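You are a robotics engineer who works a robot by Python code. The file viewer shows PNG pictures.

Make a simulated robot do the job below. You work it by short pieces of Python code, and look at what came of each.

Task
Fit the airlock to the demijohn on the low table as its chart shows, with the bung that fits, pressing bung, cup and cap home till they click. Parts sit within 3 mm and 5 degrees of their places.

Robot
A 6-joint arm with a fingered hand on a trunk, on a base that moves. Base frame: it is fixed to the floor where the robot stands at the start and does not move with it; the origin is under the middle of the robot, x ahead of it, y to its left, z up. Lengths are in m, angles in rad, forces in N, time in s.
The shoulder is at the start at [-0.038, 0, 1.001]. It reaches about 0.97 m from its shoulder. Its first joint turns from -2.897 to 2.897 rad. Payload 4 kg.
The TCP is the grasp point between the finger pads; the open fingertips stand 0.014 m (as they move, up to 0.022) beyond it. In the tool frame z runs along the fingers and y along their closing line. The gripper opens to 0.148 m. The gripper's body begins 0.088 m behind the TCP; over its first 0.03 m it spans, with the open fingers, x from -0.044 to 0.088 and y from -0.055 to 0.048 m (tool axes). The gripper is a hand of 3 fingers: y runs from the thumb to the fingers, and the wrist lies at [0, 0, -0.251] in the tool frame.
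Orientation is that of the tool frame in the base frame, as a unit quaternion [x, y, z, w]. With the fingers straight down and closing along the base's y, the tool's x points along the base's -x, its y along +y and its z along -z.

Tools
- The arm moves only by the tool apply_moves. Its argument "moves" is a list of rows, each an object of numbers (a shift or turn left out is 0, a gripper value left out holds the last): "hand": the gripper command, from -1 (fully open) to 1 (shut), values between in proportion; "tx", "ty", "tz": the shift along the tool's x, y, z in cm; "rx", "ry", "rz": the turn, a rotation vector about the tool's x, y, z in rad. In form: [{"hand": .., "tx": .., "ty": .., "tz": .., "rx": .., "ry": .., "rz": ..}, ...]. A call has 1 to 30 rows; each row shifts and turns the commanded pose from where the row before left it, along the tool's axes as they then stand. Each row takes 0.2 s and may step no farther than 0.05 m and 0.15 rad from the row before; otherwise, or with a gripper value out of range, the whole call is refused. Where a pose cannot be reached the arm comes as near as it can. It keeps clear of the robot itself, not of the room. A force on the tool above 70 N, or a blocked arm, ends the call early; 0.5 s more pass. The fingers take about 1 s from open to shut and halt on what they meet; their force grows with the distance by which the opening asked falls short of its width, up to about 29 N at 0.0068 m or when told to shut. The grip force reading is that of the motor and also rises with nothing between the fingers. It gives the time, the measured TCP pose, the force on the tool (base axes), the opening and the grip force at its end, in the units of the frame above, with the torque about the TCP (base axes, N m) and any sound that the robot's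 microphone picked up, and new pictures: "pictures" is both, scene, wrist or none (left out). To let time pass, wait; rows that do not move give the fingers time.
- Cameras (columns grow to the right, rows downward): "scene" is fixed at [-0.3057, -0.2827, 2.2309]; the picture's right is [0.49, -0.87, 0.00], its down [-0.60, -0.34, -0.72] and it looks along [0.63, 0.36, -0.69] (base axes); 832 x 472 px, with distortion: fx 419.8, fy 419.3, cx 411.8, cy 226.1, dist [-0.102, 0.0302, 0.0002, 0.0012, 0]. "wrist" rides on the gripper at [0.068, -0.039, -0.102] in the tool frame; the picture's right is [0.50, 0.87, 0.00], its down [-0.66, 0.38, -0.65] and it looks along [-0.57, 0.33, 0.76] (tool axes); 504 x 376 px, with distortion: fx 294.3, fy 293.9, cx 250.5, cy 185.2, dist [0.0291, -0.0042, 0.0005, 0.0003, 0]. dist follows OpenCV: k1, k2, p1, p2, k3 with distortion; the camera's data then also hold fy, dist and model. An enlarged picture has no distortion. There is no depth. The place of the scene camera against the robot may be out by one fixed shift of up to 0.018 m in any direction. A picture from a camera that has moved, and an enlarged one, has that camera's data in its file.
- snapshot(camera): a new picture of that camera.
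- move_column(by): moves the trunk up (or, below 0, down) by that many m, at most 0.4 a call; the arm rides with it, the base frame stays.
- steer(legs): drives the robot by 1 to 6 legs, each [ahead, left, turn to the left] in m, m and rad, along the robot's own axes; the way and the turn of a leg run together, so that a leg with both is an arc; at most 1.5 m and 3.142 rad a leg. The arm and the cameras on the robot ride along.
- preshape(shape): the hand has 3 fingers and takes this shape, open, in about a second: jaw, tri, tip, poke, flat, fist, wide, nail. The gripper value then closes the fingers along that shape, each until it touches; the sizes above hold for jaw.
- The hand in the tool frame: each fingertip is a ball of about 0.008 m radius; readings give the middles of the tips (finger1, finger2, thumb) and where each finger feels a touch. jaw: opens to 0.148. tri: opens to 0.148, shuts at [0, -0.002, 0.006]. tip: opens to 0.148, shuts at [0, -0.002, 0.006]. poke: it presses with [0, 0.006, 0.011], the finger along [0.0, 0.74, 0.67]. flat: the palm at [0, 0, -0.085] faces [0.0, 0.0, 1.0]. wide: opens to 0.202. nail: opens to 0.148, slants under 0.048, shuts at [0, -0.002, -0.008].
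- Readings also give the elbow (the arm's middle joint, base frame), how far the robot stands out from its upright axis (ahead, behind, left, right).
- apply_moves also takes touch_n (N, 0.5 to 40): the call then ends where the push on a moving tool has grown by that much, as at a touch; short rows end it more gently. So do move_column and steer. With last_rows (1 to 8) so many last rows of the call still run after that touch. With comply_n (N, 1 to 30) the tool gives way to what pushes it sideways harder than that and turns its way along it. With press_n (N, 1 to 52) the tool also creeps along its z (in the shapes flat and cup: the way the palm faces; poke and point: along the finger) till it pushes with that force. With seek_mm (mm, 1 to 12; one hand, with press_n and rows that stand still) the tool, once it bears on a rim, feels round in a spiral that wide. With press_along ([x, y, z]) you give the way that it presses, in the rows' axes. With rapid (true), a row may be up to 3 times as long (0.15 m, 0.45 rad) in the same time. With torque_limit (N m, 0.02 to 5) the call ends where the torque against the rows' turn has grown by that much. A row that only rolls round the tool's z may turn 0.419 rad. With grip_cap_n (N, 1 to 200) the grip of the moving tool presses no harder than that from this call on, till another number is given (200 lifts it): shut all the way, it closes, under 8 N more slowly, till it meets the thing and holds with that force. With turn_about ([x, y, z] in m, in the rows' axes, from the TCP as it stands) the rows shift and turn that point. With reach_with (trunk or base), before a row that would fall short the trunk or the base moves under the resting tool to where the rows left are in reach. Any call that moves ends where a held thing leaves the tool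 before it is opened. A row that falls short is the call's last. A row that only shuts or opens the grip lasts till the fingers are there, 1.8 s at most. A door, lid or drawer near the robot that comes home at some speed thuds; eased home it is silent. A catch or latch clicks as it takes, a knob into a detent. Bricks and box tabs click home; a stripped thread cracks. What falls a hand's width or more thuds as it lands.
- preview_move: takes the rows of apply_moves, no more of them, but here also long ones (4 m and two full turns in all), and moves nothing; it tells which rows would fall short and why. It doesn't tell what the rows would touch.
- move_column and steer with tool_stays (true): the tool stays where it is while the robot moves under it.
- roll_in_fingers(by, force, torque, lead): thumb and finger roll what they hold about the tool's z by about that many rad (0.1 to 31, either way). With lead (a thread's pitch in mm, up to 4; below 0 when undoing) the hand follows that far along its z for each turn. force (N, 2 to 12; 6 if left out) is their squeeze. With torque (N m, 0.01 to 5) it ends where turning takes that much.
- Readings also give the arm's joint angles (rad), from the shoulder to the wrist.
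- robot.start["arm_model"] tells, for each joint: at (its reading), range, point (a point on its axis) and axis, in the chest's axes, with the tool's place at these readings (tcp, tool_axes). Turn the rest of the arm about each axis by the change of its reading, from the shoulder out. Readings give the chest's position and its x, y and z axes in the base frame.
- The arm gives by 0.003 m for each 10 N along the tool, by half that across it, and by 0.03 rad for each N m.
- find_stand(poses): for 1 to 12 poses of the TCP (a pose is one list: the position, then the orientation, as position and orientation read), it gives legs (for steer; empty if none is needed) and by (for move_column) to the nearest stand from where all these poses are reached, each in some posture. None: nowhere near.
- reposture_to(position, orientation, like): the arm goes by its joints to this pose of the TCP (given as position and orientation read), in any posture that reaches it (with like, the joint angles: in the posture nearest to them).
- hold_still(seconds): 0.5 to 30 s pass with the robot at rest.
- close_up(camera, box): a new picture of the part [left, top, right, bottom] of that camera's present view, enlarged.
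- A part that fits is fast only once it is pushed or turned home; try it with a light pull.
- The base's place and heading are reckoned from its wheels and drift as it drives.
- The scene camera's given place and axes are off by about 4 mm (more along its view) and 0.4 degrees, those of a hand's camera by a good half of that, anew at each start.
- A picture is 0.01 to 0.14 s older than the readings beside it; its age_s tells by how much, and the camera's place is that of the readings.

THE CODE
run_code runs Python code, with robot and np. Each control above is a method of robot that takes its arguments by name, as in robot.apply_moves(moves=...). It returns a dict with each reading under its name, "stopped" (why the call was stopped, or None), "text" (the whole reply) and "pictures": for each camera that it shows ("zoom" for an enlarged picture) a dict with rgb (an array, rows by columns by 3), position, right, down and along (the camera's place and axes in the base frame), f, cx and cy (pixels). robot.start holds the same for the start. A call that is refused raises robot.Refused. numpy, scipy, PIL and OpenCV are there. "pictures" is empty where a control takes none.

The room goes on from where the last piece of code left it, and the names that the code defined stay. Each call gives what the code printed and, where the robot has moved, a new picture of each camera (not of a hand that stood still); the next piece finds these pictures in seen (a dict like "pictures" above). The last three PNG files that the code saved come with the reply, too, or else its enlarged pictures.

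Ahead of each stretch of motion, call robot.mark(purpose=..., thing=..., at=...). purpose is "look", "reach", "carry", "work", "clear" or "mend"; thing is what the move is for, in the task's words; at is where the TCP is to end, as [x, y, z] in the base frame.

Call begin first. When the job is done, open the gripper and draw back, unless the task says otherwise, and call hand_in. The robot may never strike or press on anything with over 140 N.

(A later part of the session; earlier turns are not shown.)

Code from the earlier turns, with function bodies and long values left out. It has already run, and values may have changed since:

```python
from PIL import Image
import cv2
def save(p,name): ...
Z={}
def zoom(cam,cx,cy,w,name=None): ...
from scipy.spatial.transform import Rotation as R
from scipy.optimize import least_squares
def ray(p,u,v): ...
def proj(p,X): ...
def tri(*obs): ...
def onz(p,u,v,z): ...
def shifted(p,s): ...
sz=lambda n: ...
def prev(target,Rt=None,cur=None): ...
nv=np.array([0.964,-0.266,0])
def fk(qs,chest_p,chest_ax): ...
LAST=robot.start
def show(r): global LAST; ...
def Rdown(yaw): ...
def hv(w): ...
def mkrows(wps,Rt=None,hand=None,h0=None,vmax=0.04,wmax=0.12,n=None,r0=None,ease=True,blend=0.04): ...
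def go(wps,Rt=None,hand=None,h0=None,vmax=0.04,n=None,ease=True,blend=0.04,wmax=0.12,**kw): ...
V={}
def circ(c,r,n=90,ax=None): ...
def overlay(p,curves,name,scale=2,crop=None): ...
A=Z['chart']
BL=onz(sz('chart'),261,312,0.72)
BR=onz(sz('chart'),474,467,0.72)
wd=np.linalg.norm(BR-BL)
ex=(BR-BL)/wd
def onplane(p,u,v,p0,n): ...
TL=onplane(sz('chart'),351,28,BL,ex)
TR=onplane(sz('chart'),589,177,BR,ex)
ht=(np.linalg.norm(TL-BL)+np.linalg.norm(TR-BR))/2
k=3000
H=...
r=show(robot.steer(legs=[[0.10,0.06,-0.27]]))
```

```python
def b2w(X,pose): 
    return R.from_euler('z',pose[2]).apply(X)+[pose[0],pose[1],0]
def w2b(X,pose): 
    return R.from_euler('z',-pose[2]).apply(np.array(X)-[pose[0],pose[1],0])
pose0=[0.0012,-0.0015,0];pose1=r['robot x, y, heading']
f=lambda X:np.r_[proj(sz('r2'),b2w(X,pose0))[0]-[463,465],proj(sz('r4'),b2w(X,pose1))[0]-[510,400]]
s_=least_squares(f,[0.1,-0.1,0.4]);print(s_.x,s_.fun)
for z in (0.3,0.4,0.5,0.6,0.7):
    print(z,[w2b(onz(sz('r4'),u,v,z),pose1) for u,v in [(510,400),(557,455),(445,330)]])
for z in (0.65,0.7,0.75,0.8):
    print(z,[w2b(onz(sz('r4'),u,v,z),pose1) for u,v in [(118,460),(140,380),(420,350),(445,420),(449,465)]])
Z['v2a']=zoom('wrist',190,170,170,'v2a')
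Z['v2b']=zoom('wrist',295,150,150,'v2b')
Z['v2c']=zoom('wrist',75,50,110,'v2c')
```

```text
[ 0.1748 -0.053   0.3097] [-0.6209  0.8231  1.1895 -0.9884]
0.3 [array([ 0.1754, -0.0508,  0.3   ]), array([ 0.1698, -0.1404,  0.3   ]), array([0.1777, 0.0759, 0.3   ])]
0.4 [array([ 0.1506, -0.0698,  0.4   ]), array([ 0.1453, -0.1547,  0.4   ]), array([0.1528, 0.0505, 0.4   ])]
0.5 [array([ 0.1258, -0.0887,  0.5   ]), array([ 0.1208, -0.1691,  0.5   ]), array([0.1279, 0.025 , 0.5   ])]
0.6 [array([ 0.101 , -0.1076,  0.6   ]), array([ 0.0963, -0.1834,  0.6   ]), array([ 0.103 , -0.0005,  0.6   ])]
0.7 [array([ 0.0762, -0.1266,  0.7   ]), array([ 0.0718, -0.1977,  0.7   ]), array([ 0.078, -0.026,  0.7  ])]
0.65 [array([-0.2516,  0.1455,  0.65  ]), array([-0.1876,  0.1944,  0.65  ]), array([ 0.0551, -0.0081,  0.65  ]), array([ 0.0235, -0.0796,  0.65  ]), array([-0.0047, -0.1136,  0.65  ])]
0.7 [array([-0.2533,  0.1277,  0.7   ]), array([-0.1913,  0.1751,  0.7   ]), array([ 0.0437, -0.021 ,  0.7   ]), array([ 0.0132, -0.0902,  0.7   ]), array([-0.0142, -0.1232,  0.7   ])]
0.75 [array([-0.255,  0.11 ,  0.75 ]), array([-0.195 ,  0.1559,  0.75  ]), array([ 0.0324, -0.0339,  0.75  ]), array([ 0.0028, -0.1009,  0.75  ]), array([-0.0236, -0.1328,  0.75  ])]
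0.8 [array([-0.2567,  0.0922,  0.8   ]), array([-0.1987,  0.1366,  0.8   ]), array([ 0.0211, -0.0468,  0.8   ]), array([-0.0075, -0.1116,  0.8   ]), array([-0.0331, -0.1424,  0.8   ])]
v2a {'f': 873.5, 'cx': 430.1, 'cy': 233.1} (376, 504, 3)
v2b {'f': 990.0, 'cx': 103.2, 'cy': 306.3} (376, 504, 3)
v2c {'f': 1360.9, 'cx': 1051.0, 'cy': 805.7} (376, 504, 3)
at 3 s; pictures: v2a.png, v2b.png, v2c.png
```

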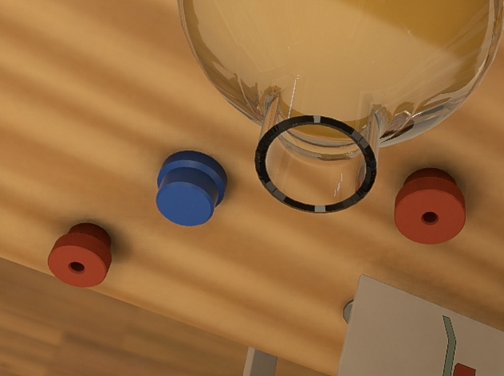

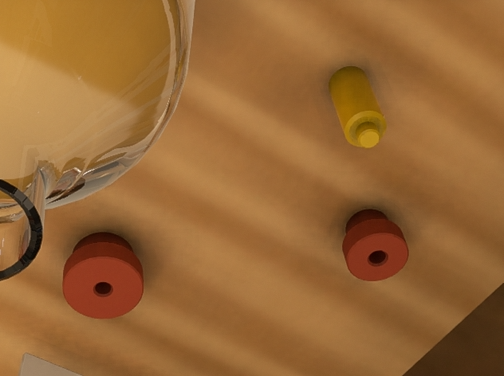

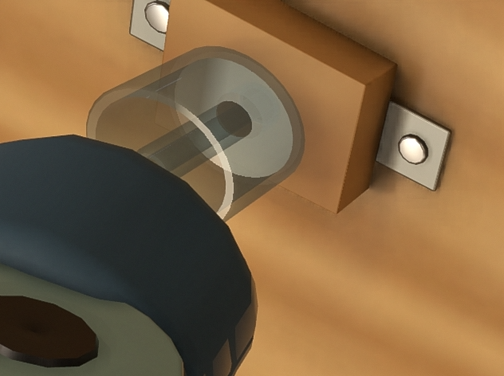

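```python
print('small',tri((Z['v1b'],383,262.5),(Z['w1'],377.5,269),(Z['v2b'],377,257.5)))
print('large',tri((Z['v1b'],127.5,239.5),(Z['w1'],94,245),(Z['v2b'],103,289)))
print('bell',tri((Z['v1b'],385,165.5),(Z['w1'],349,163),(Z['v2b'],369,138.5)))
print('neck',tri((Z['v1a'],256,227.5),(Z['v2a'],316,164)),tri((Z['v1a'],256,227.5),(Z['v2a'],316,164),(sz('a'),607,272)))
print('cap',tri((Z['v1a'],150,169),(Z['v2a'],184,203)),tri((Z['v1a'],150,169),(Z['v2a'],184,203),(sz('b'),476,247)))
print('med',tri((Z['v2a'],76,266.5),(sz('b'),668,190)),onz(Z['v2a'],76,266.5,0.742))
print('cupscrew',tri((Z['v2c'],413,148),(sz('c'),343,214)))
def ik(p,Rt,chest_p,chest_ax,q0):
    def f(x):
        qs=np.r_[x[:2],0,x[2:]]
        _,t,A=fk(qs,chest_p,chest_ax)
        return np.r_[t-p,0.3*(R.from_matrix(A)*Rt.inv()).as_rotvec()]
    s=least_squares(f,np.r_[q0[:2],q0[3:]]);qs=np.r_[s.x[:2],0,s.x[2:]]
    return qs,np.abs(s.fun).max(),fk(qs,chest_p,chest_ax)[0]
cp=np.array(r['chest position'])+0.135*nv
for nme,p in dict(med=[0.83,-0.225,0.74],cap=[0.752,-0.149,0.735],cup=[0.5,-0.3,0.8],bell=[0.555,0.132,0.77],neck=[0.516,-0.069,1.0],hi=[0.516,-0.069,1.16]).items():
    qs,e,pts=ik(np.array(p),Rdown(-0.257),cp,r['chest axes'],r['joint angles'])
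    print(nme,qs,round(e,4),'elbow',pts[3],'j5',pts[4],'wrist',pts[5])
```

```text
small (array([0.6433, 0.1849, 0.7504]), [0.0024, 0.0007, 0.0029])
large (array([0.7116, 0.0278, 0.7494]), [0.0033, 0.001, 0.0042])
bell (array([0.5546, 0.1329, 0.7743]), [0.0024, 0.0005, 0.0029])
neck (array([ 0.5214, -0.0665,  0.9705]), [0.0025, 0.0025]) (array([ 0.519 , -0.067 ,  0.9723]), [0.0019, 0.0032, 0.0015])
cap (array([ 0.7694, -0.1479,  0.7218]), [0.004, 0.004]) (array([ 0.7583, -0.147 ,  0.7318]), [0.003, 0.0054, 0.0029])
med (array([ 0.8446, -0.2214,  0.7303]), [0.0049, 0.0049]) [ 0.8382 -0.2159  0.742 ]
cupscrew (array([ 0.5262, -0.2631,  0.6898]), [0.0021, 0.0021])
med [ 0.1139  0.932   0.      0.9561  0.026   1.057  -1.6972] 0.0 elbow [ 0.5332 -0.1064  1.1275] j5 [ 0.6402 -0.1484  1.1062] wrist [ 0.8299 -0.225   0.9907]
cap [ 0.0386  0.678   0.      1.5143  0.0115  0.7516 -1.619 ] 0.0 elbow [ 0.5003 -0.0702  1.2122] j5 [ 0.599  -0.1008  1.1574] wrist [ 0.7519 -0.149   0.9857]
cup [ 0.5818  0.3245  0.      2.0482  0.1895  0.6116 -2.3012] 0.0 elbow [ 0.3679 -0.1129  1.3122] j5 [ 0.4257 -0.1874  1.2431] wrist [ 0.4999 -0.3     1.0507]
bell [-0.5819  0.2848  0.      2.2777 -0.2636  0.4261 -0.7588] 0.0 elbow [0.4    0.0476 1.3202] j5 [0.4724 0.0809 1.2347] wrist [0.555  0.132  1.0207]
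neck [ 0.0187 -0.2908  0.      2.148   0.0045  1.0866 -1.5932] 0.0 elbow [0.2049 0.02   1.3779] j5 [ 0.3161 -0.0116  1.3601] wrist [ 0.516  -0.069   1.2507]
hi [ 0.0214 -0.3507  0.      1.7374  0.0045  1.5571 -1.5937] 0.0 elbow [0.1833 0.0264 1.3774] j5 [ 0.2901 -0.004   1.414 ] wrist [ 0.516  -0.069   1.4107]
at 3 s; pictures: none, as the robot has not moved
```

```python
robot.mark(purpose='reach',thing='the bung that fits',at=[0.535,-0.09,1.13])
r=show(robot.steer(legs=[[0.135,0.0,0.0]]))
print(r['stands out'],r['chest position'])
V[3]=robot.snapshot(camera='wrist')['pictures']['wrist']
Z['r5']=zoom('scene',420,380,280,'r5')
```

```text
clock: 4.9
position: [0.5347, -0.0878, 1.1303]
orientation: [0.129, 0.992, 0.0, 0.0]
force: [0.5, 0.8, -0.1]
moment: [0.02, 0.0, 0.0]
grip_width: 0.1476
gripper_force: 0.1
fingertips: [[0.0703, 0.0412, 0.006], [-0.0714, 0.0411, 0.0063], [-0.0001, -0.0821, 0.0061]]
joint angles: [0.075, -0.297, 0.0, 1.77, 0.016, 1.473, -1.646]
elbow: [0.2042, 0.0276, 1.3778]
robot x, y, heading: [0.2425, 0.008, -0.257]
[0.393, 0.315, 0.358, 0.26] [0.1745, 0.0286, 1.0067]
r5 {'f': 1179.5, 'cx': 392.5, 'cy': -210.3} (474, 832, 3)
at 5 s; pictures: scene, wrist, r5.png
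```

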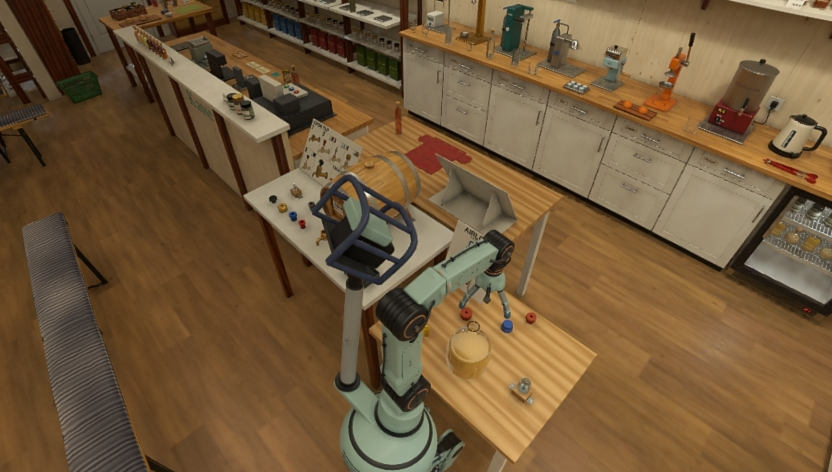

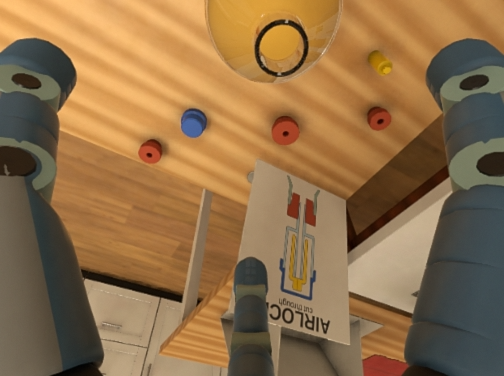

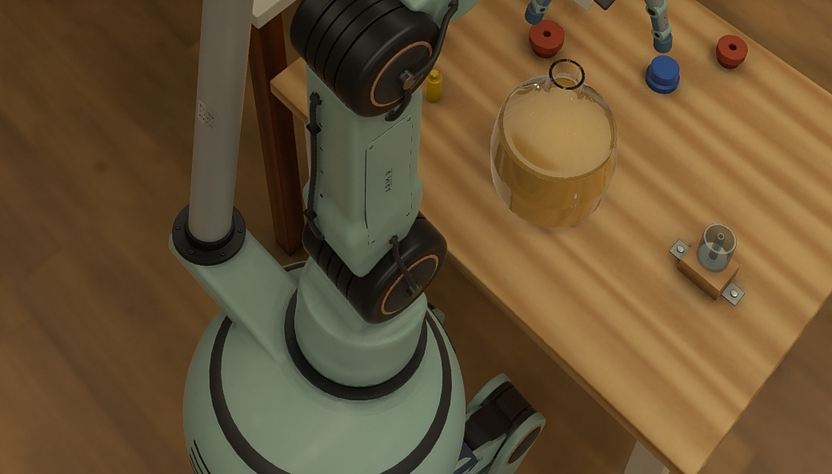

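```python
Z['v3n']=zoom('wrist',281,48,100,'v3n')
Z['v3a']=zoom('wrist',172,138,100,'v3a')
Z['v3b']=zoom('wrist',335,95,160,'v3b')
```

```text
v3n {'f': 1490.0, 'cx': 98.3, 'cy': 878.5} (376, 504, 3)
v3a {'f': 1486.1, 'cx': 646.6, 'cy': 426.4} (376, 504, 3)
v3b {'f': 932.2, 'cx': -13.3, 'cy': 472.4} (376, 504, 3)
at 5 s; pictures: v3n.png, v3a.png, v3b.png
```

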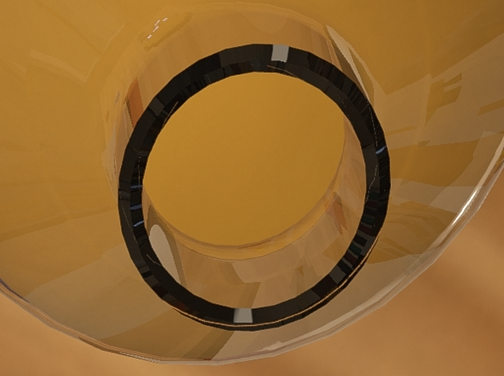

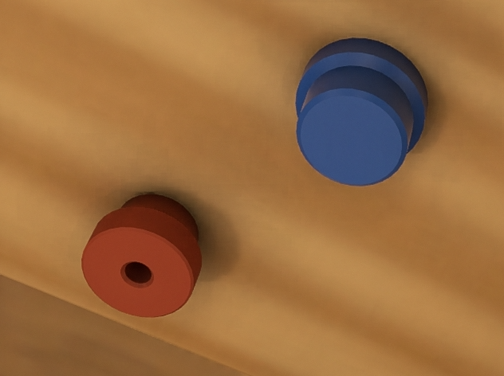

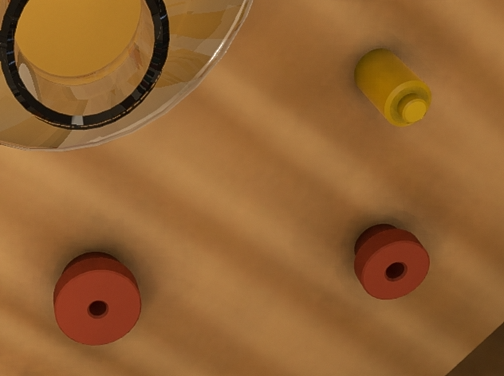

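```python
def fitcirc(p,px,z):
    X=np.array([onz(p,u,v,z) for u,v in px])[:,:2]
    s=least_squares(lambda a:np.linalg.norm(X-a[:2],axis=1)-a[2],np.r_[X.mean(0),0.02])
    return s.x,np.abs(s.fun).max()
def edgepts(p,c,rad,z,sign=0,band=0.003,n=72,chan=None,amin=0,amax=360):
    # strongest radial edge near a circle in the plane z
    im=p['rgb'].astype(np.float32)
    if chan is not None: im=(im@np.array(chan,np.float32))[...,None]
    out=[]
    rs=np.linspace(rad-band,rad+band,61)
    for a in np.radians(np.linspace(amin,amax,n,endpoint=False)):
        X=np.c_[c[0]+rs*np.cos(a),c[1]+rs*np.sin(a),np.full(61,z)]
        uv=proj(p,X).astype(np.float32)
        if uv.min()<1 or uv[:,0].max()>im.shape[1]-2 or uv[:,1].max()>im.shape[0]-2: continue
        s=cv2.remap(im,uv[:,0:1].copy(),uv[:,1:2].copy(),cv2.INTER_LINEAR).reshape(61,-1)
        s=cv2.GaussianBlur(s,(1,7),1.2);g=np.gradient(s,axis=0)
        m=np.linalg.norm(g,axis=1) if sign==0 else sign*g.sum(1)
        k=np.argmax(m[2:-2])+2;out.append(uv[k])
    return np.array(out)
def rfit(p,c,rad,z,**kw):
    for it in range(3):
        px=edgepts(p,c,rad,z,**kw)
        X=np.array([onz(p,u,v,z) for u,v in px])[:,:2]
        s=least_squares(lambda a:np.linalg.norm(X-a[:2],axis=1)-a[2],np.r_[c[:2],rad],loss='cauchy',f_scale=0.0002)
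        c,rad=s.x[:2],s.x[2]
    return np.r_[c,z],rad,np.median(np.abs(s.fun)),px
zn=0.973
c=onz(Z['v3n'],254,183,zn)
o=rfit(Z['v3n'],c,0.0222,zn,sign=1,band=0.002);i_=rfit(Z['v3n'],c,0.0187,zn,sign=-1,band=0.002)
print('neck',o[:3],i_[:3])
for nme,p,uv,rad in [('med',Z['v3a'],(137,272),0.0225),('large',Z['v3b'],(97.5,308),0.0265),('small',Z['v3b'],(396,270),0.019)]:
    c=onz(p,*uv,0.744);print(nme,c,rfit(p,c,rad,0.744,band=0.002)[:3])
print('cap',onz(Z['v3a'],351,137,0.742),'bell',onz(Z['v3b'],413,110,0.772))
```

```text
neck (array([ 0.5243, -0.0649,  0.973 ]), np.float64(0.02231762720229804), np.float64(6.984716969321916e-05)) (array([ 0.5244, -0.0649,  0.973 ]), np.float64(0.018432957973143555), np.float64(2.2605864684870774e-05))
med [ 0.8402 -0.2161  0.744 ] (array([ 0.8406, -0.2159,  0.744 ]), np.float64(0.021853777842870792), np.float64(6.617235783587007e-05))
large [0.7219 0.0312 0.744 ] (array([0.7221, 0.0312, 0.744 ]), np.float64(0.026089190086299327), np.float64(0.00010423006576063334))
small [0.6522 0.1905 0.744 ] (array([0.6526, 0.1901, 0.744 ]), np.float64(0.01917731346465642), np.float64(0.0001205258169602371))
cap [ 0.7582 -0.1423  0.742 ] bell [0.5616 0.1345 0.772 ]
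at 5 s; pictures: none, as the robot has not moved
```

```python
YAW=-0.257
RD=Rdown(YAW)
robot.mark(purpose='reach',thing='the bung that fits',at=[0.840,-0.216,0.737])
r=go([[0.72,-0.17,1.06],[0.838,-0.215,0.88],[0.839,-0.2155,0.80]],RD,hand=hv(0.075),h0=-1,pictures='both',blend=0.08)
Z['v4']=zoom('wrist',250,110,200,'v4')
```

```text
clock: 8.4
position: [0.8396, -0.2144, 0.7988]
orientation: [0.129, 0.992, 0.0, 0.0]
force: [0.4, -0.2, -1.2]
moment: [0.0, 0.01, 0.02]
grip_width: 0.0745
gripper_force: 0.1
fingertips: [[0.0391, 0.0236, 0.0061], [-0.0394, 0.0233, 0.0051], [-0.0001, -0.0453, 0.0057]]
joint angles: [0.099, 0.862, 0.0, 0.918, 0.021, 1.166, -1.677]
elbow: [0.5266, -0.0937, 1.1531]
joints allow a turn about the tool's z of: [4.538, -1.222]
robot x, y, heading: [0.243, 0.0079, -0.257]
v4 {'f': 744.1, 'cx': 253.3, 'cy': 377.3} (376, 504, 3)
at 8 s; pictures: scene, wrist, v4.png
```

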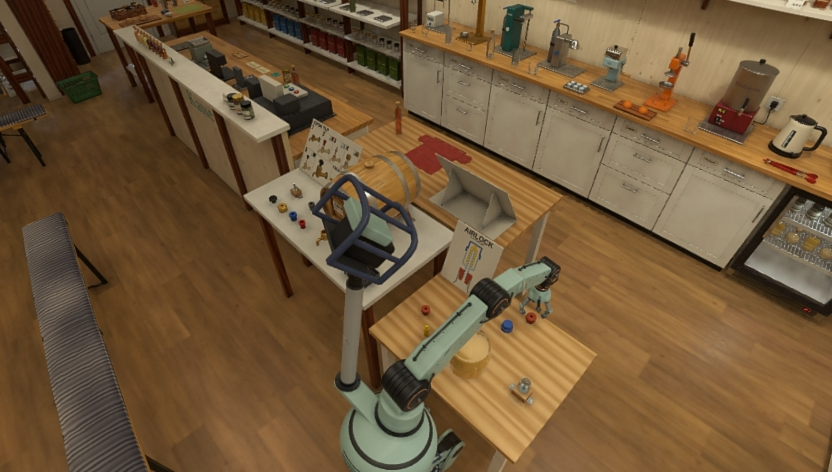

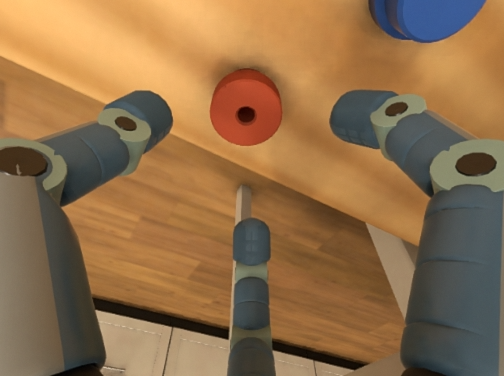

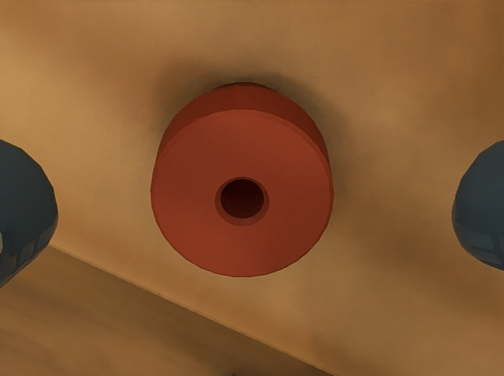

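```python
X,e=tri((Z['v4'],241.5,201),(Z['v3a'],137,273.5));print(X,e)
for z in (0.738,0.742,0.746,0.75):
    a=rfit(Z['v4'],onz(Z['v4'],241.5,201,z),0.022,z,band=0.0015)
    b=rfit(Z['v3a'],onz(Z['v3a'],137,273,z),0.022,z,band=0.0015)
    print(z,a[:3],b[:3])
print(r['chest position'],r['trunk travel left (down, up)'])
print({k:v for k,v in Z['v4'].items() if k!='rgb'})
```

```text
[ 0.8454 -0.2167  0.7393] [0.0008, 0.0008]
0.738 (array([ 0.8464, -0.2161,  0.738 ]), np.float64(0.02207531866621928), np.float64(4.4351926638574665e-05)) (array([ 0.8453, -0.2173,  0.738 ]), np.float64(0.0221078965754564), np.float64(5.225976430371822e-05))
0.742 (array([ 0.8444, -0.2166,  0.742 ]), np.float64(0.021538998069307907), np.float64(4.025256544415087e-05)) (array([ 0.8421, -0.2164,  0.742 ]), np.float64(0.021925990999041443), np.float64(7.36913058422186e-05))
0.746 (array([ 0.8424, -0.2171,  0.746 ]), np.float64(0.02100056143731724), np.float64(4.561395413130165e-05)) (array([ 0.839 , -0.2155,  0.746 ]), np.float64(0.021754005021583093), np.float64(7.233510505794648e-05))
0.75 (array([ 0.8403, -0.2176,  0.75  ]), np.float64(0.020457268222659464), np.float64(4.4350559095157616e-05)) (array([ 0.8359, -0.2146,  0.75  ]), np.float64(0.02157758733236899), np.float64(6.791445013573129e-05))
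[0.1746, 0.0286, 1.0066] [-0.15, 0.167]
{'position': array([ 0.7633, -0.2357,  0.9018]), 'right': array([-0.2618,  0.9651, -0.0003]), 'down': array([0.7289, 0.1979, 0.6555]), 'along': array([ 0.6327,  0.1713, -0.7553]), 'f': 744.1, 'cx': 253.3, 'cy': 377.3, 'age_s': 0.028}
at 8 s; pictures: none, as the robot has not moved
```

```python
r=go([[0.846,-0.2165,0.77],[0.846,-0.2165,0.7372]],RD,hand=hv(0.060),h0=hv(0.075),vmax=0.02,pictures='wrist')
V[5]=r['pictures']['wrist']
Z['v5']=zoom('wrist',250,190,200,'v5')
c=onz(Z['v5'],250,200,0.738);print(c)
```

```text
clock: 9.8
position: [0.8442, -0.2161, 0.7384]
orientation: [0.129, 0.992, 0.0, 0.0]
force: [0.3, 0.1, 0.0]
moment: [-0.01, 0.0, 0.01]
grip_width: 0.0594
gripper_force: 0.0
fingertips: [[0.0325, 0.019, 0.0062], [-0.0331, 0.0192, 0.006], [-0.0007, -0.0372, 0.0059]]
joint angles: [0.098, 0.972, 0.0, 0.876, 0.021, 1.098, -1.677]
elbow: [0.5389, -0.1028, 1.1112]
joints allow a turn about the tool's z of: [4.538, -1.222]
robot x, y, heading: [0.243, 0.0079, -0.257]
v5 {'f': 743.1, 'cx': 253.3, 'cy': 176.1} (376, 504, 3)
[ 0.861  -0.2138  0.738 ]
at 10 s; pictures: scene, wrist, v5.png
```

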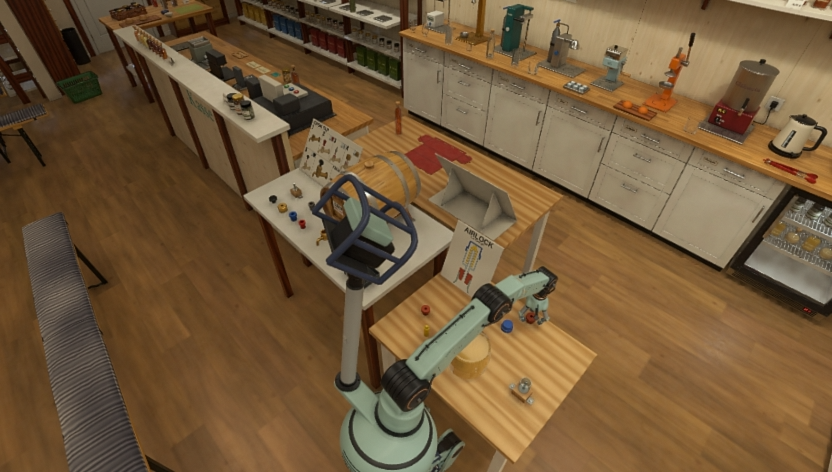

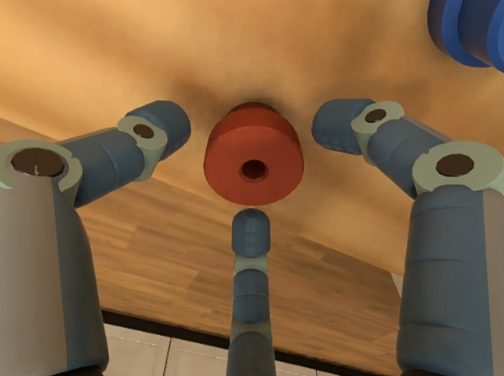

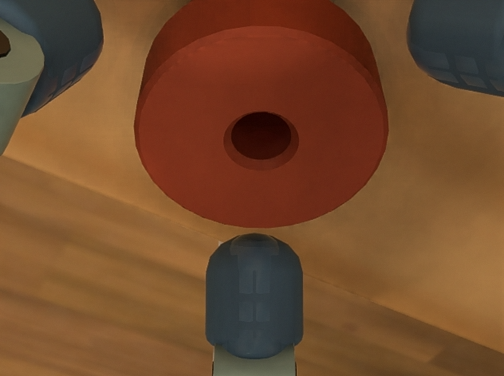

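```python
print(tri((Z['v4'],241.5,201),(Z['v3a'],137,273.5),(Z['v5'],261,140.5)))
for z in (0.735,0.738,0.741):
    print(rfit(Z['v5'],onz(Z['v5'],261,140.5,z),0.022,z,band=0.0015)[:3])
def tips(r):
    return np.array(r['position'])+R.from_quat(r['orientation']).apply(np.array(r['fingertips']))
def ball(p,c,rad,n=40):
    d=np.array(c)-p['position'];d/=np.linalg.norm(d)
    a=np.cross(d,[0,0,1.]);a/=np.linalg.norm(a);b=np.cross(d,a)
    t=np.linspace(0,2*np.pi,n)[:,None];return c+rad*(np.cos(t)*a+np.sin(t)*b)
overlay(V[5],[ball(V[5],t,0.008) for t in tips(r)]+[circ([0.846,-0.2165,0.738],0.0222),circ([0.846,-0.2165,0.722],0.0222)],'o',scale=3,crop=[100,70,420,290])
```

```text
(array([ 0.8447, -0.2165,  0.7405]), [0.0007, 0.001, 0.0004])
(array([ 0.8485, -0.2152,  0.735 ]), np.float64(0.022719522530726392), np.float64(4.497014959512456e-05))
(array([ 0.8463, -0.2158,  0.738 ]), np.float64(0.022077386152867223), np.float64(3.9641109592458354e-05))
(array([ 0.8441, -0.2165,  0.741 ]), np.float64(0.021432461573509004), np.float64(4.165461433596612e-05))
at 10 s; pictures: o.png
```

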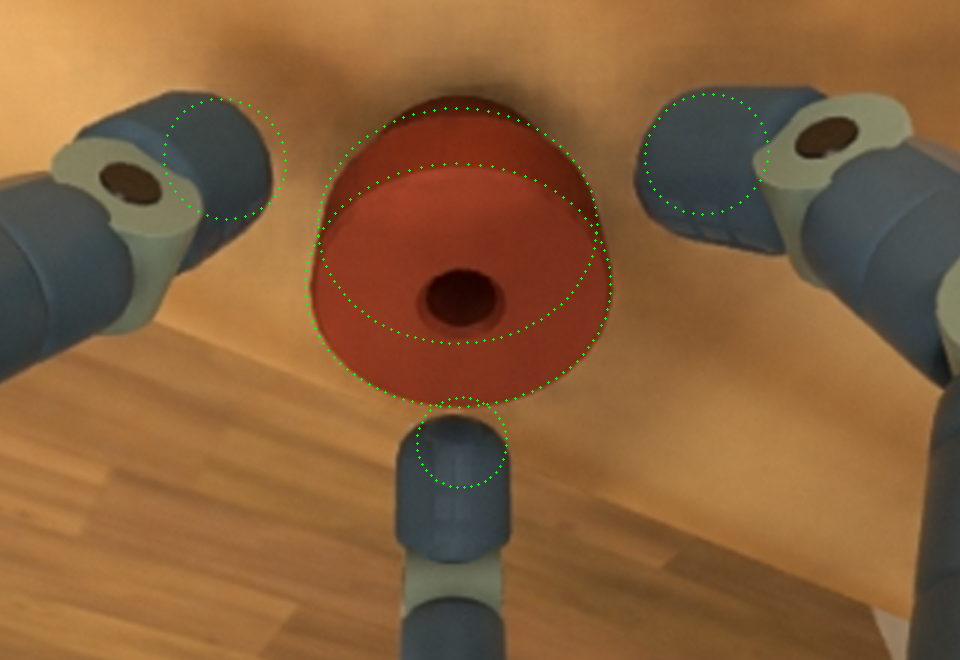

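```python
r=show(robot.apply_moves(moves=[dict(hand=hv(0.048)),dict(hand=hv(0.040)),dict(hand=1.0)],pictures='wrist'))
V[6]=r['pictures']['wrist']
```

```text
clock: 11.4
position: [0.8441, -0.216, 0.7386]
orientation: [0.129, 0.992, 0.0, 0.0]
force: [-0.9, 0.1, -0.8]
mean force: [-0.02, -0.05, 0.06]
moment: [-0.02, -0.01, 0.01]
grip_width: 0.0451
gripper_force: 29.1
fingertips: [[0.024, 0.0137, 0.0042], [-0.0229, 0.0128, 0.0044], [0.0002, -0.0259, 0.0038]]
touch: [[0.0204, 0.0103, 0.0044], [-0.0174, 0.012, 0.005], [-0.0013, -0.0221, 0.0039]]
joint angles: [0.098, 0.97, 0.0, 0.878, 0.021, 1.096, -1.677]
elbow: [0.539, -0.1018, 1.1115]
joints allow a turn about the tool's z of: [4.538, -1.222]
robot x, y, heading: [0.243, 0.0079, -0.257]
at 11 s; pictures: scene, wrist
```

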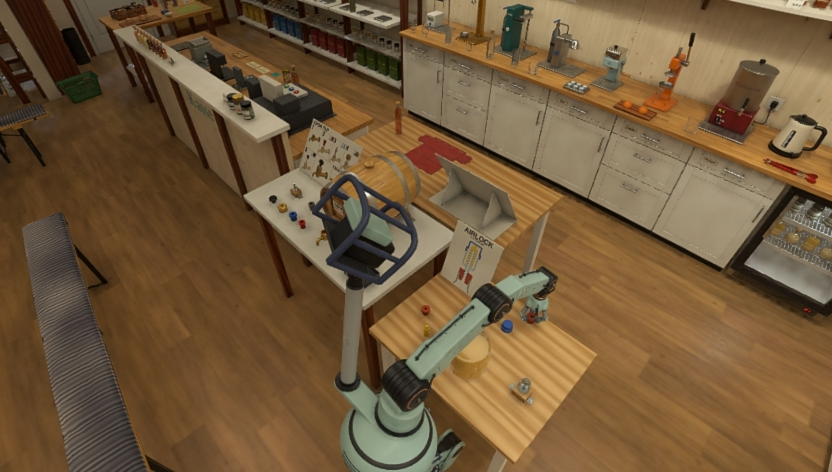

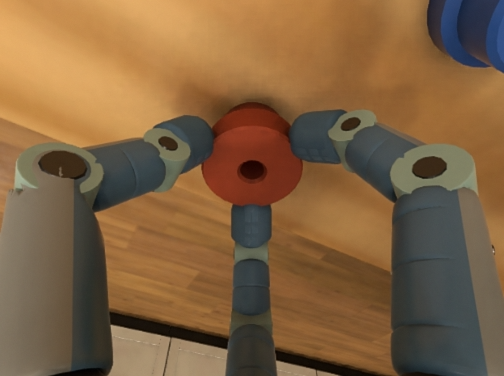

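```python
robot.mark(purpose='carry',thing='bung',at=[0.525,-0.065,0.986])
r=go([[0.843,-0.2155,0.83],[0.70,-0.15,1.04],[0.58,-0.092,1.085],[0.526,-0.065,1.06]],RD,pictures='both',blend=0.06)
V[7]=r['pictures']['wrist']
Z['v7n']=zoom('wrist',250,85,130,'v7n')
Z['v7b']=zoom('wrist',250,155,170,'v7b')
```

```text
clock: 15.3
position: [0.5259, -0.0674, 1.0603]
orientation: [0.124, 0.992, -0.001, 0.0]
force: [-0.6, 0.1, -0.2]
moment: [-0.01, -0.02, 0.02]
grip_width: 0.0451
gripper_force: 29.2
fingertips: [[0.0231, 0.0126, 0.0036], [-0.0229, 0.0128, 0.0044], [0.0002, -0.0259, 0.0038]]
touch: [[0.0202, 0.0104, 0.0039], [-0.0185, 0.0109, 0.0035], [-0.001, -0.0223, 0.0047]]
joint angles: [0.009, -0.318, 0.0, 1.993, 0.002, 1.267, -1.588]
elbow: [0.1956, 0.0242, 1.3776]
joints allow a turn about the tool's z of: [4.538, -1.396]
robot x, y, heading: [0.243, 0.0079, -0.257]
v7n {'f': 1143.4, 'cx': 253.8, 'cy': 575.8} (376, 504, 3)
v7b {'f': 874.0, 'cx': 253.5, 'cy': 277.6} (376, 504, 3)
at 15 s; pictures: scene, wrist, v7n.png, v7b.png
```

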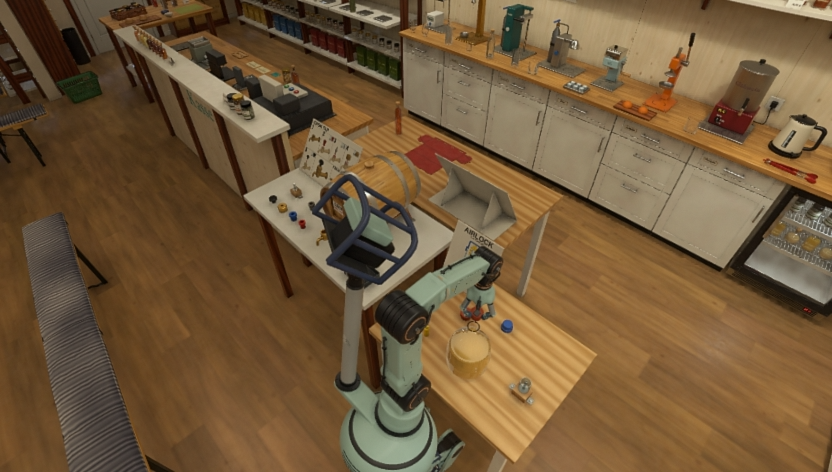

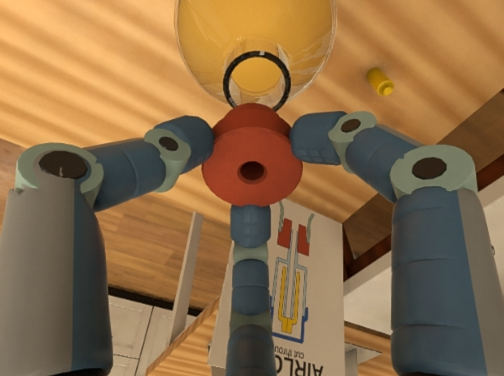

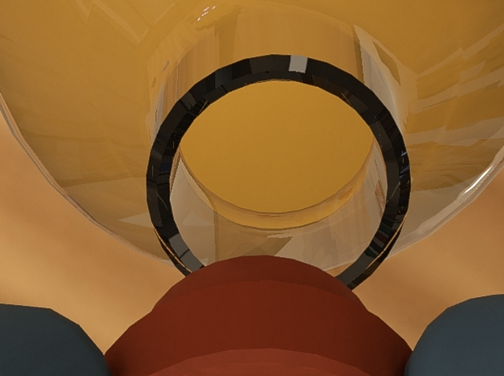

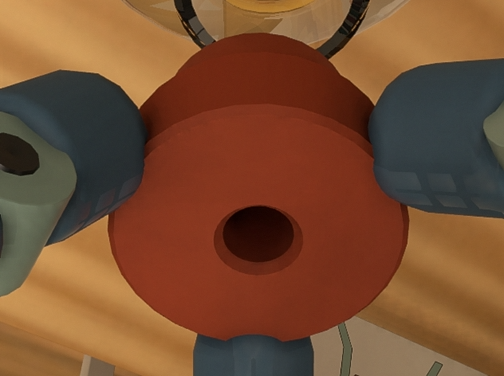

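```python
for z in (0.962,0.966,0.970,0.974):
    out=[]
    for p,uv,kw in ((Z['v3n'],(254,183),{}),(Z['v7n'],(278,180),dict(amin=70,amax=320))):
        c=onz(p,*uv,z)
        a=rfit(p,c,0.0223,z,sign=1,band=0.002,**kw);b=rfit(p,c,0.0185,z,sign=-1,band=0.002,**kw)
        out.append((a[0][:2],round(a[1],5),b[0][:2],round(b[1],5)))
    print(z,out)
for z in (1.058,1.060,1.062):
    a=rfit(Z['v7b'],onz(Z['v7b'],258,239,z),0.0065,z,band=0.0007);print('hole',a[:3])
print(rfit(Z['v5'],onz(Z['v5'],261,140.5,0.738),0.0065,0.738,band=0.0007)[:3])
c=onz(Z['v7b'],258,239,1.060);c[2]=0
overlay(Z['v7b'],[circ(c+[0,0,1.060],0.0212),circ(c+[0,0,1.059],0.0222),circ(c+[0,0,1.044],0.0222),circ(c+[0,0,1.024],0.016),circ(c+[0,0,1.060],0.0065)],'o')
```

```text
0.962 [(array([ 0.5271, -0.063 ]), np.float64(0.02327), array([ 0.5272, -0.063 ]), np.float64(0.01921)), (array([ 0.5271, -0.0629]), np.float64(0.0235), array([ 0.5272, -0.0629]), np.float64(0.01941))]
0.966 [(array([ 0.5261, -0.0637]), np.float64(0.02293), array([ 0.5262, -0.0637]), np.float64(0.01892)), (array([ 0.5256, -0.0635]), np.float64(0.02302), array([ 0.5256, -0.0635]), np.float64(0.01902))]
0.97 [(array([ 0.5251, -0.0644]), np.float64(0.02258), array([ 0.5251, -0.0644]), np.float64(0.01864)), (array([ 0.524, -0.064]), np.float64(0.02255), array([ 0.524, -0.064]), np.float64(0.01863))]
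0.974 [(array([ 0.5241, -0.0651]), np.float64(0.02224), array([ 0.5241, -0.0651]), np.float64(0.01836)), (array([ 0.5224, -0.0645]), np.float64(0.02208), array([ 0.5225, -0.0645]), np.float64(0.01824))]
hole (array([ 0.5282, -0.0661,  1.058 ]), np.float64(0.0066559897666129296), np.float64(6.404809078109372e-05))
hole (array([ 0.5267, -0.0665,  1.06  ]), np.float64(0.006527596115314523), np.float64(6.735095645442855e-05))
hole (array([ 0.5252, -0.067 ,  1.062 ]), np.float64(0.006396641879660878), np.float64(7.196534963688607e-05))
(array([ 0.8472, -0.2156,  0.738 ]), np.float64(0.006565908558297701), np.float64(6.126157853436794e-05))
at 15 s; pictures: o.png
```

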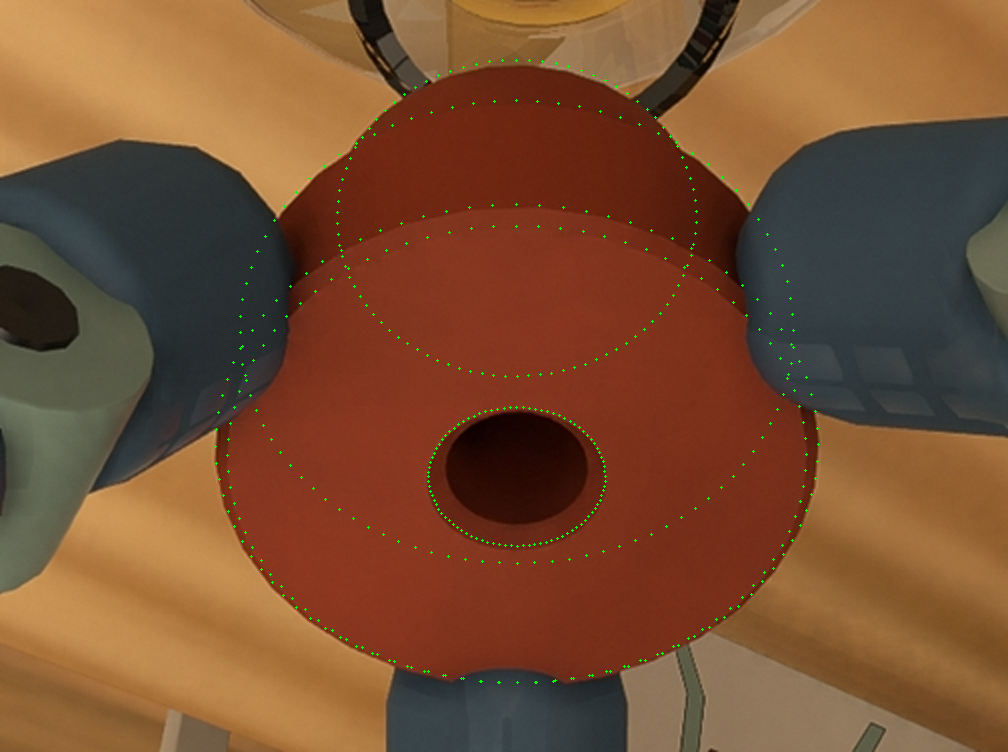

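```python
Rc=lambda:R.from_quat(LAST['orientation'])
r=go([[0.5250,-0.0644,1.014]],None,vmax=0.02,pictures='wrist')
Z['v8']=zoom('wrist',250,135,170,'v8')
```

```text
clock: 16.6
position: [0.5246, -0.0645, 1.0138]
orientation: [0.124, 0.992, -0.001, 0.0]
force: [-0.1, 0.0, -0.8]
moment: [-0.01, 0.02, -0.01]
grip_width: 0.0451
gripper_force: 28.8
fingertips: [[0.0231, 0.0126, 0.0036], [-0.0229, 0.0128, 0.0044], [0.0002, -0.0259, 0.0038]]
touch: [[0.0196, 0.0097, 0.0043], [-0.0193, 0.0108, 0.0044], [-0.0016, -0.0226, 0.0044]]
joint angles: [0.0, -0.29, 0.0, 2.101, -0.002, 1.131, -1.58]
elbow: [0.2039, 0.0198, 1.3749]
joints allow a turn about the tool's z of: [4.538, -1.396]
robot x, y, heading: [0.243, 0.0079, -0.257]
v8 {'f': 874.7, 'cx': 253.3, 'cy': 336.9} (376, 504, 3)
at 17 s; pictures: scene, wrist, v8.png
```

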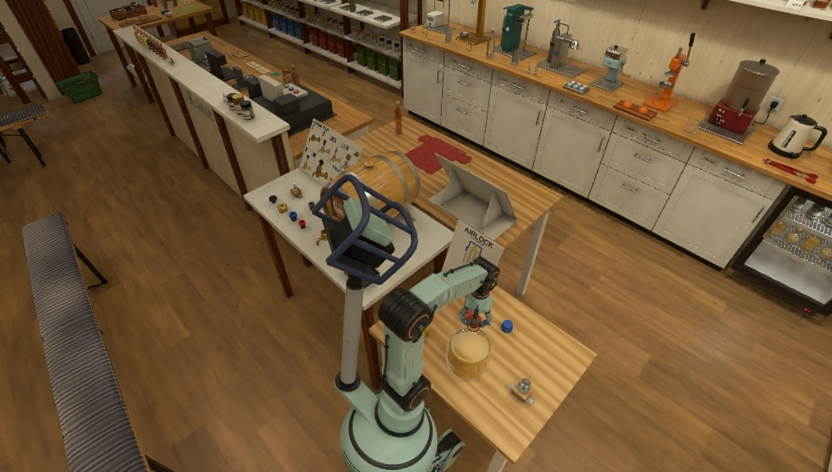

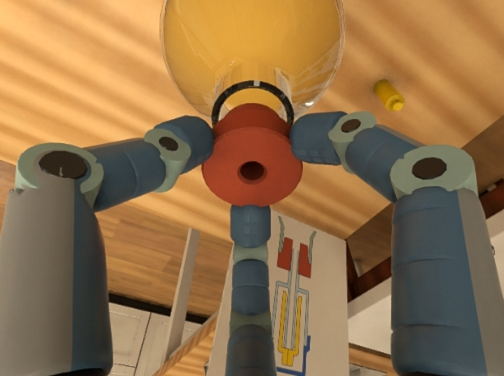

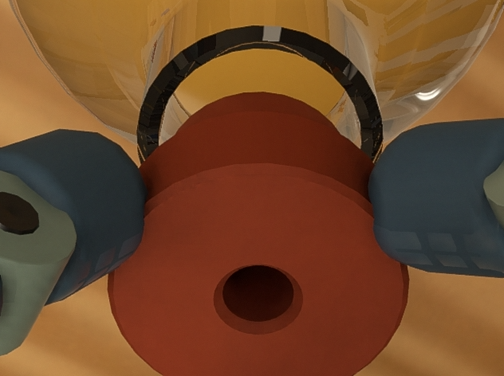

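```python
for z in (0.962,0.966,0.970):
    c=np.array([0.5256,-0.0635,z])
    a=rfit(Z['v8'],c,0.023,z,sign=1,band=0.002,amin=100,amax=290);b=rfit(Z['v8'],c,0.019,z,sign=-1,band=0.002,amin=110,amax=280)
    print(z,a[:3],b[:3])
print(rfit(Z['v8'],onz(Z['v8'],258,298,1.0135),0.0065,1.0135,band=0.0007)[:3])
```

```text
0.962 (array([ 0.5295, -0.0618,  0.962 ]), np.float64(0.024047594270185074), np.float64(2.842125855708616e-05)) (array([ 0.5295, -0.0618,  0.962 ]), np.float64(0.019825092789645185), np.float64(3.219951657412734e-05))
0.966 (array([ 0.5274, -0.0624,  0.966 ]), np.float64(0.023398982769458124), np.float64(9.58001990187217e-06)) (array([ 0.5274, -0.0624,  0.966 ]), np.float64(0.019313226044961874), np.float64(3.3359104433767356e-05))
0.97 (array([ 0.5253, -0.063 ,  0.97  ]), np.float64(0.022783678271537728), np.float64(1.4609776994954984e-05)) (array([ 0.5253, -0.063 ,  0.97  ]), np.float64(0.01879154676087263), np.float64(2.068396778321692e-05))
(array([ 0.5275, -0.0628,  1.0135]), np.float64(0.006641398742515051), np.float64(5.8222344124753134e-05))
at 17 s; pictures: none, as the robot has not moved
```

```python
for k in ('v7b','v8'): print(Z[k]['position'],Z[k]['along'])
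r=go([[0.5243,-0.0644,0.982]],None,vmax=0.005,ease=False,touch_n=6,pictures='wrist')
```

```text
[ 0.4493 -0.0886  1.1612] [ 0.6305  0.1745 -0.7563]
[ 0.449  -0.0853  1.1165] [ 0.6292  0.175  -0.7573]
clock: 18.6
position: [0.5234, -0.0647, 0.988]
orientation: [0.124, 0.992, -0.001, 0.0]
force: [-1.3, 0.1, 1.3]
moment: [-0.04, 0.01, -0.04]
grip_width: 0.045
gripper_force: 29.0
shape: jaw
fingertips: [[0.0231, 0.0126, 0.0036], [-0.0229, 0.0128, 0.0044], [0.0002, -0.0259, 0.0038]]
touch: [[0.0199, 0.0105, 0.0033], [-0.0188, 0.0112, 0.0047], [-0.0004, -0.0216, 0.0038]]
joint angles: [0.0, -0.265, 0.0, 2.157, -0.002, 1.051, -1.578]
elbow: [0.2159, 0.0175, 1.3786]
joints allow a turn about the tool's z of: [4.538, -1.396]
trunk travel left (down, up): [-0.15, 0.167]
robot x, y, heading: [0.243, 0.0079, -0.257]
stands out: [0.357, 0.316, 0.358, 0.26]
chest position: [0.1744, 0.0286, 1.0066]
chest axes: [[0.9483, -0.2499, -0.1959], [0.2548, 0.967, 0.0001], [0.1894, -0.05, 0.9806]]
stopped in row 7: the force on the tool changed by as much as was asked; the commanded pose now lies on the row's line, as far along as the tool got
at 19 s; pictures: scene, wrist
```

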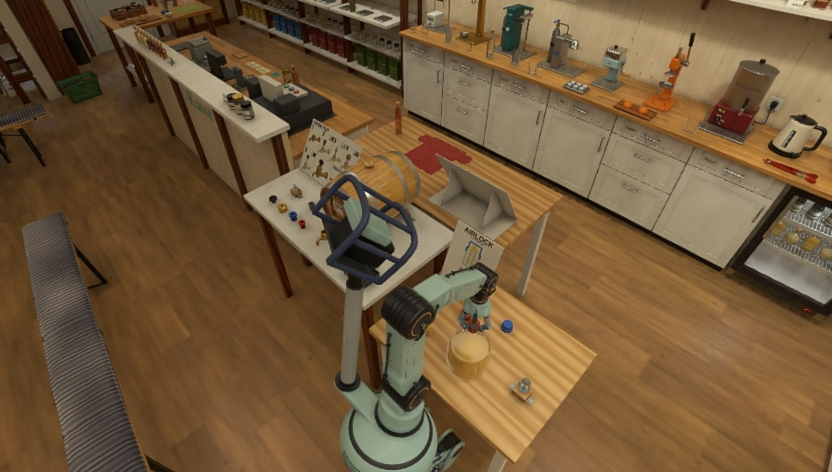

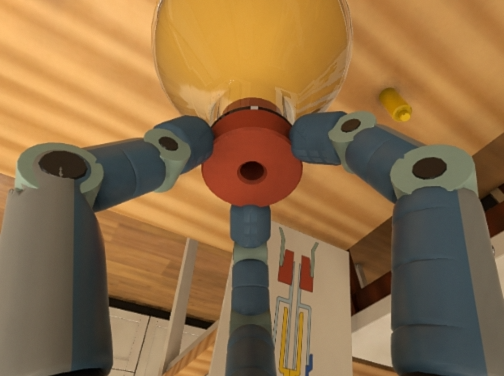

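```python
robot.mark(purpose='work',thing='bung',at=[0.5234,-0.0647,0.984])
r=robot.apply_moves(moves=[{} for _ in range(6)],press_n=25,pictures='wrist');LAST=r;print(r['text'])
Z['v9']=zoom('wrist',250,135,170,'v9')
```

```text
clock: 19.9
position: [0.524, -0.0642, 0.9852]
orientation: [0.125, 0.992, -0.001, 0.002]
force: [-4.0, -1.5, 23.9]
mean force: [-4.34, -0.36, 18.0]
moment: [-0.08, 0.07, -0.07]
grip_width: 0.0454
gripper_force: 28.6
shape: jaw
fingertips: [[0.0241, 0.0135, 0.0044], [-0.0221, 0.0129, 0.0029], [0.0002, -0.0259, 0.0038]]
touch: [[0.0195, 0.0093, 0.0038], [-0.018, 0.0112, 0.003], [-0.0009, -0.0223, 0.0037]]
joint angles: [-0.002, -0.262, 0.0, 2.164, -0.005, 1.038, -1.573]
elbow: [0.2165, 0.0195, 1.3755]
joints allow a turn about the tool's z of: [4.538, -1.396]
trunk travel left (down, up): [-0.15, 0.167]
robot x, y, heading: [0.243, 0.0079, -0.257]
stands out: [0.357, 0.316, 0.358, 0.26]
chest position: [0.1735, 0.0276, 1.0071]
chest axes: [[0.9485, -0.2499, -0.1949], [0.2549, 0.967, 0.0002], [0.1884, -0.0498, 0.9808]]
heard: snap
v9 {'f': 874.7, 'cx': 253.3, 'cy': 336.9} (376, 504, 3)
at 20 s; pictures: scene, wrist, v9.png
```

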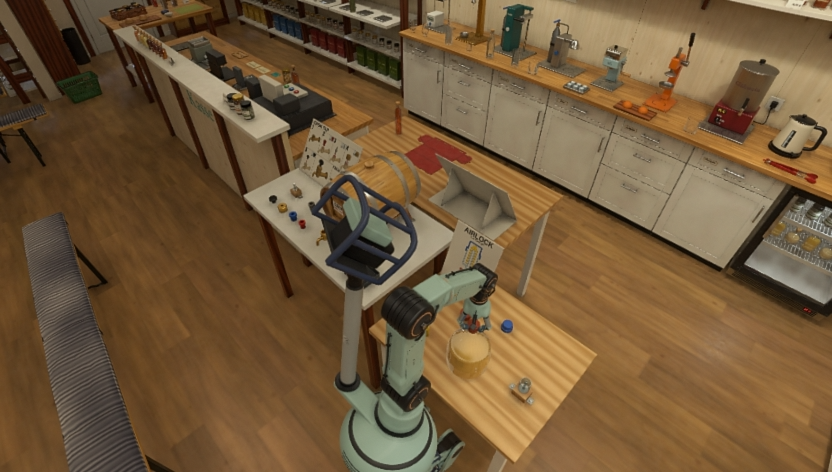

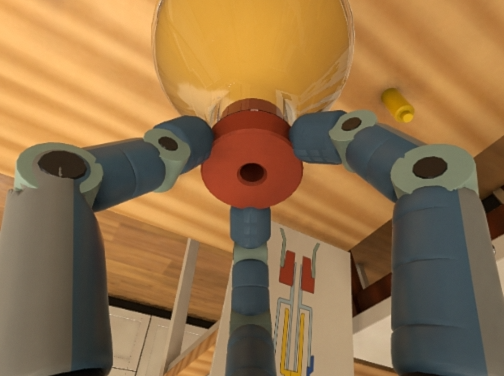

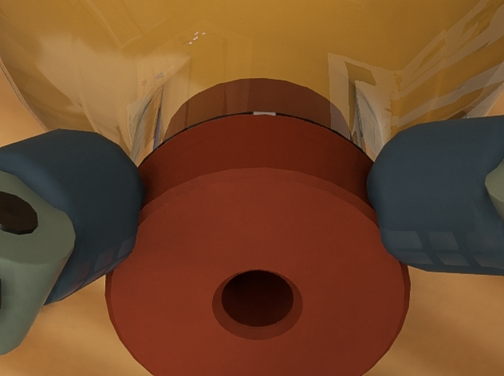

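```python
def brief(r):
    global LAST
    LAST=r
    print({k:r.get(k) for k in ('stopped','position','orientation','force','mean force','grip_width','heard') if k in r})
    return r
def pulltest(target=-3.0,first=0.7):
    r=brief(robot.apply_moves(moves=[dict(tz=-first/2),dict(tz=-first/2),{},{}]))
    for i in range(3):
        fz=r.get('mean force',r['force'])[2]
        if fz<target+1.0: break
        r=brief(robot.apply_moves(moves=[dict(tz=-min(0.3,(fz-target)*0.032)),{},{}]))
    return r
r=pulltest(first=0.8)
```

```text
{'stopped': None, 'position': [0.5236, -0.065, 0.9861], 'orientation': [0.126, 0.992, -0.002, 0.0], 'force': [-3.5, 1.1, 6.5], 'mean force': [-3.75, 0.5, 6.48], 'grip_width': 0.0452}
{'stopped': None, 'position': [0.5236, -0.0648, 0.9866], 'orientation': [0.126, 0.992, -0.002, 0.0], 'force': [-2.5, -1.1, -2.0], 'mean force': [-2.62, -1.19, -1.25], 'grip_width': 0.0453}
{'stopped': None, 'position': [0.5237, -0.0649, 0.9866], 'orientation': [0.126, 0.992, -0.001, -0.001], 'force': [-3.4, 0.7, -1.3], 'mean force': [-3.25, 0.54, -2.12], 'grip_width': 0.0453}
at 22 s; pictures: scene, wrist
```

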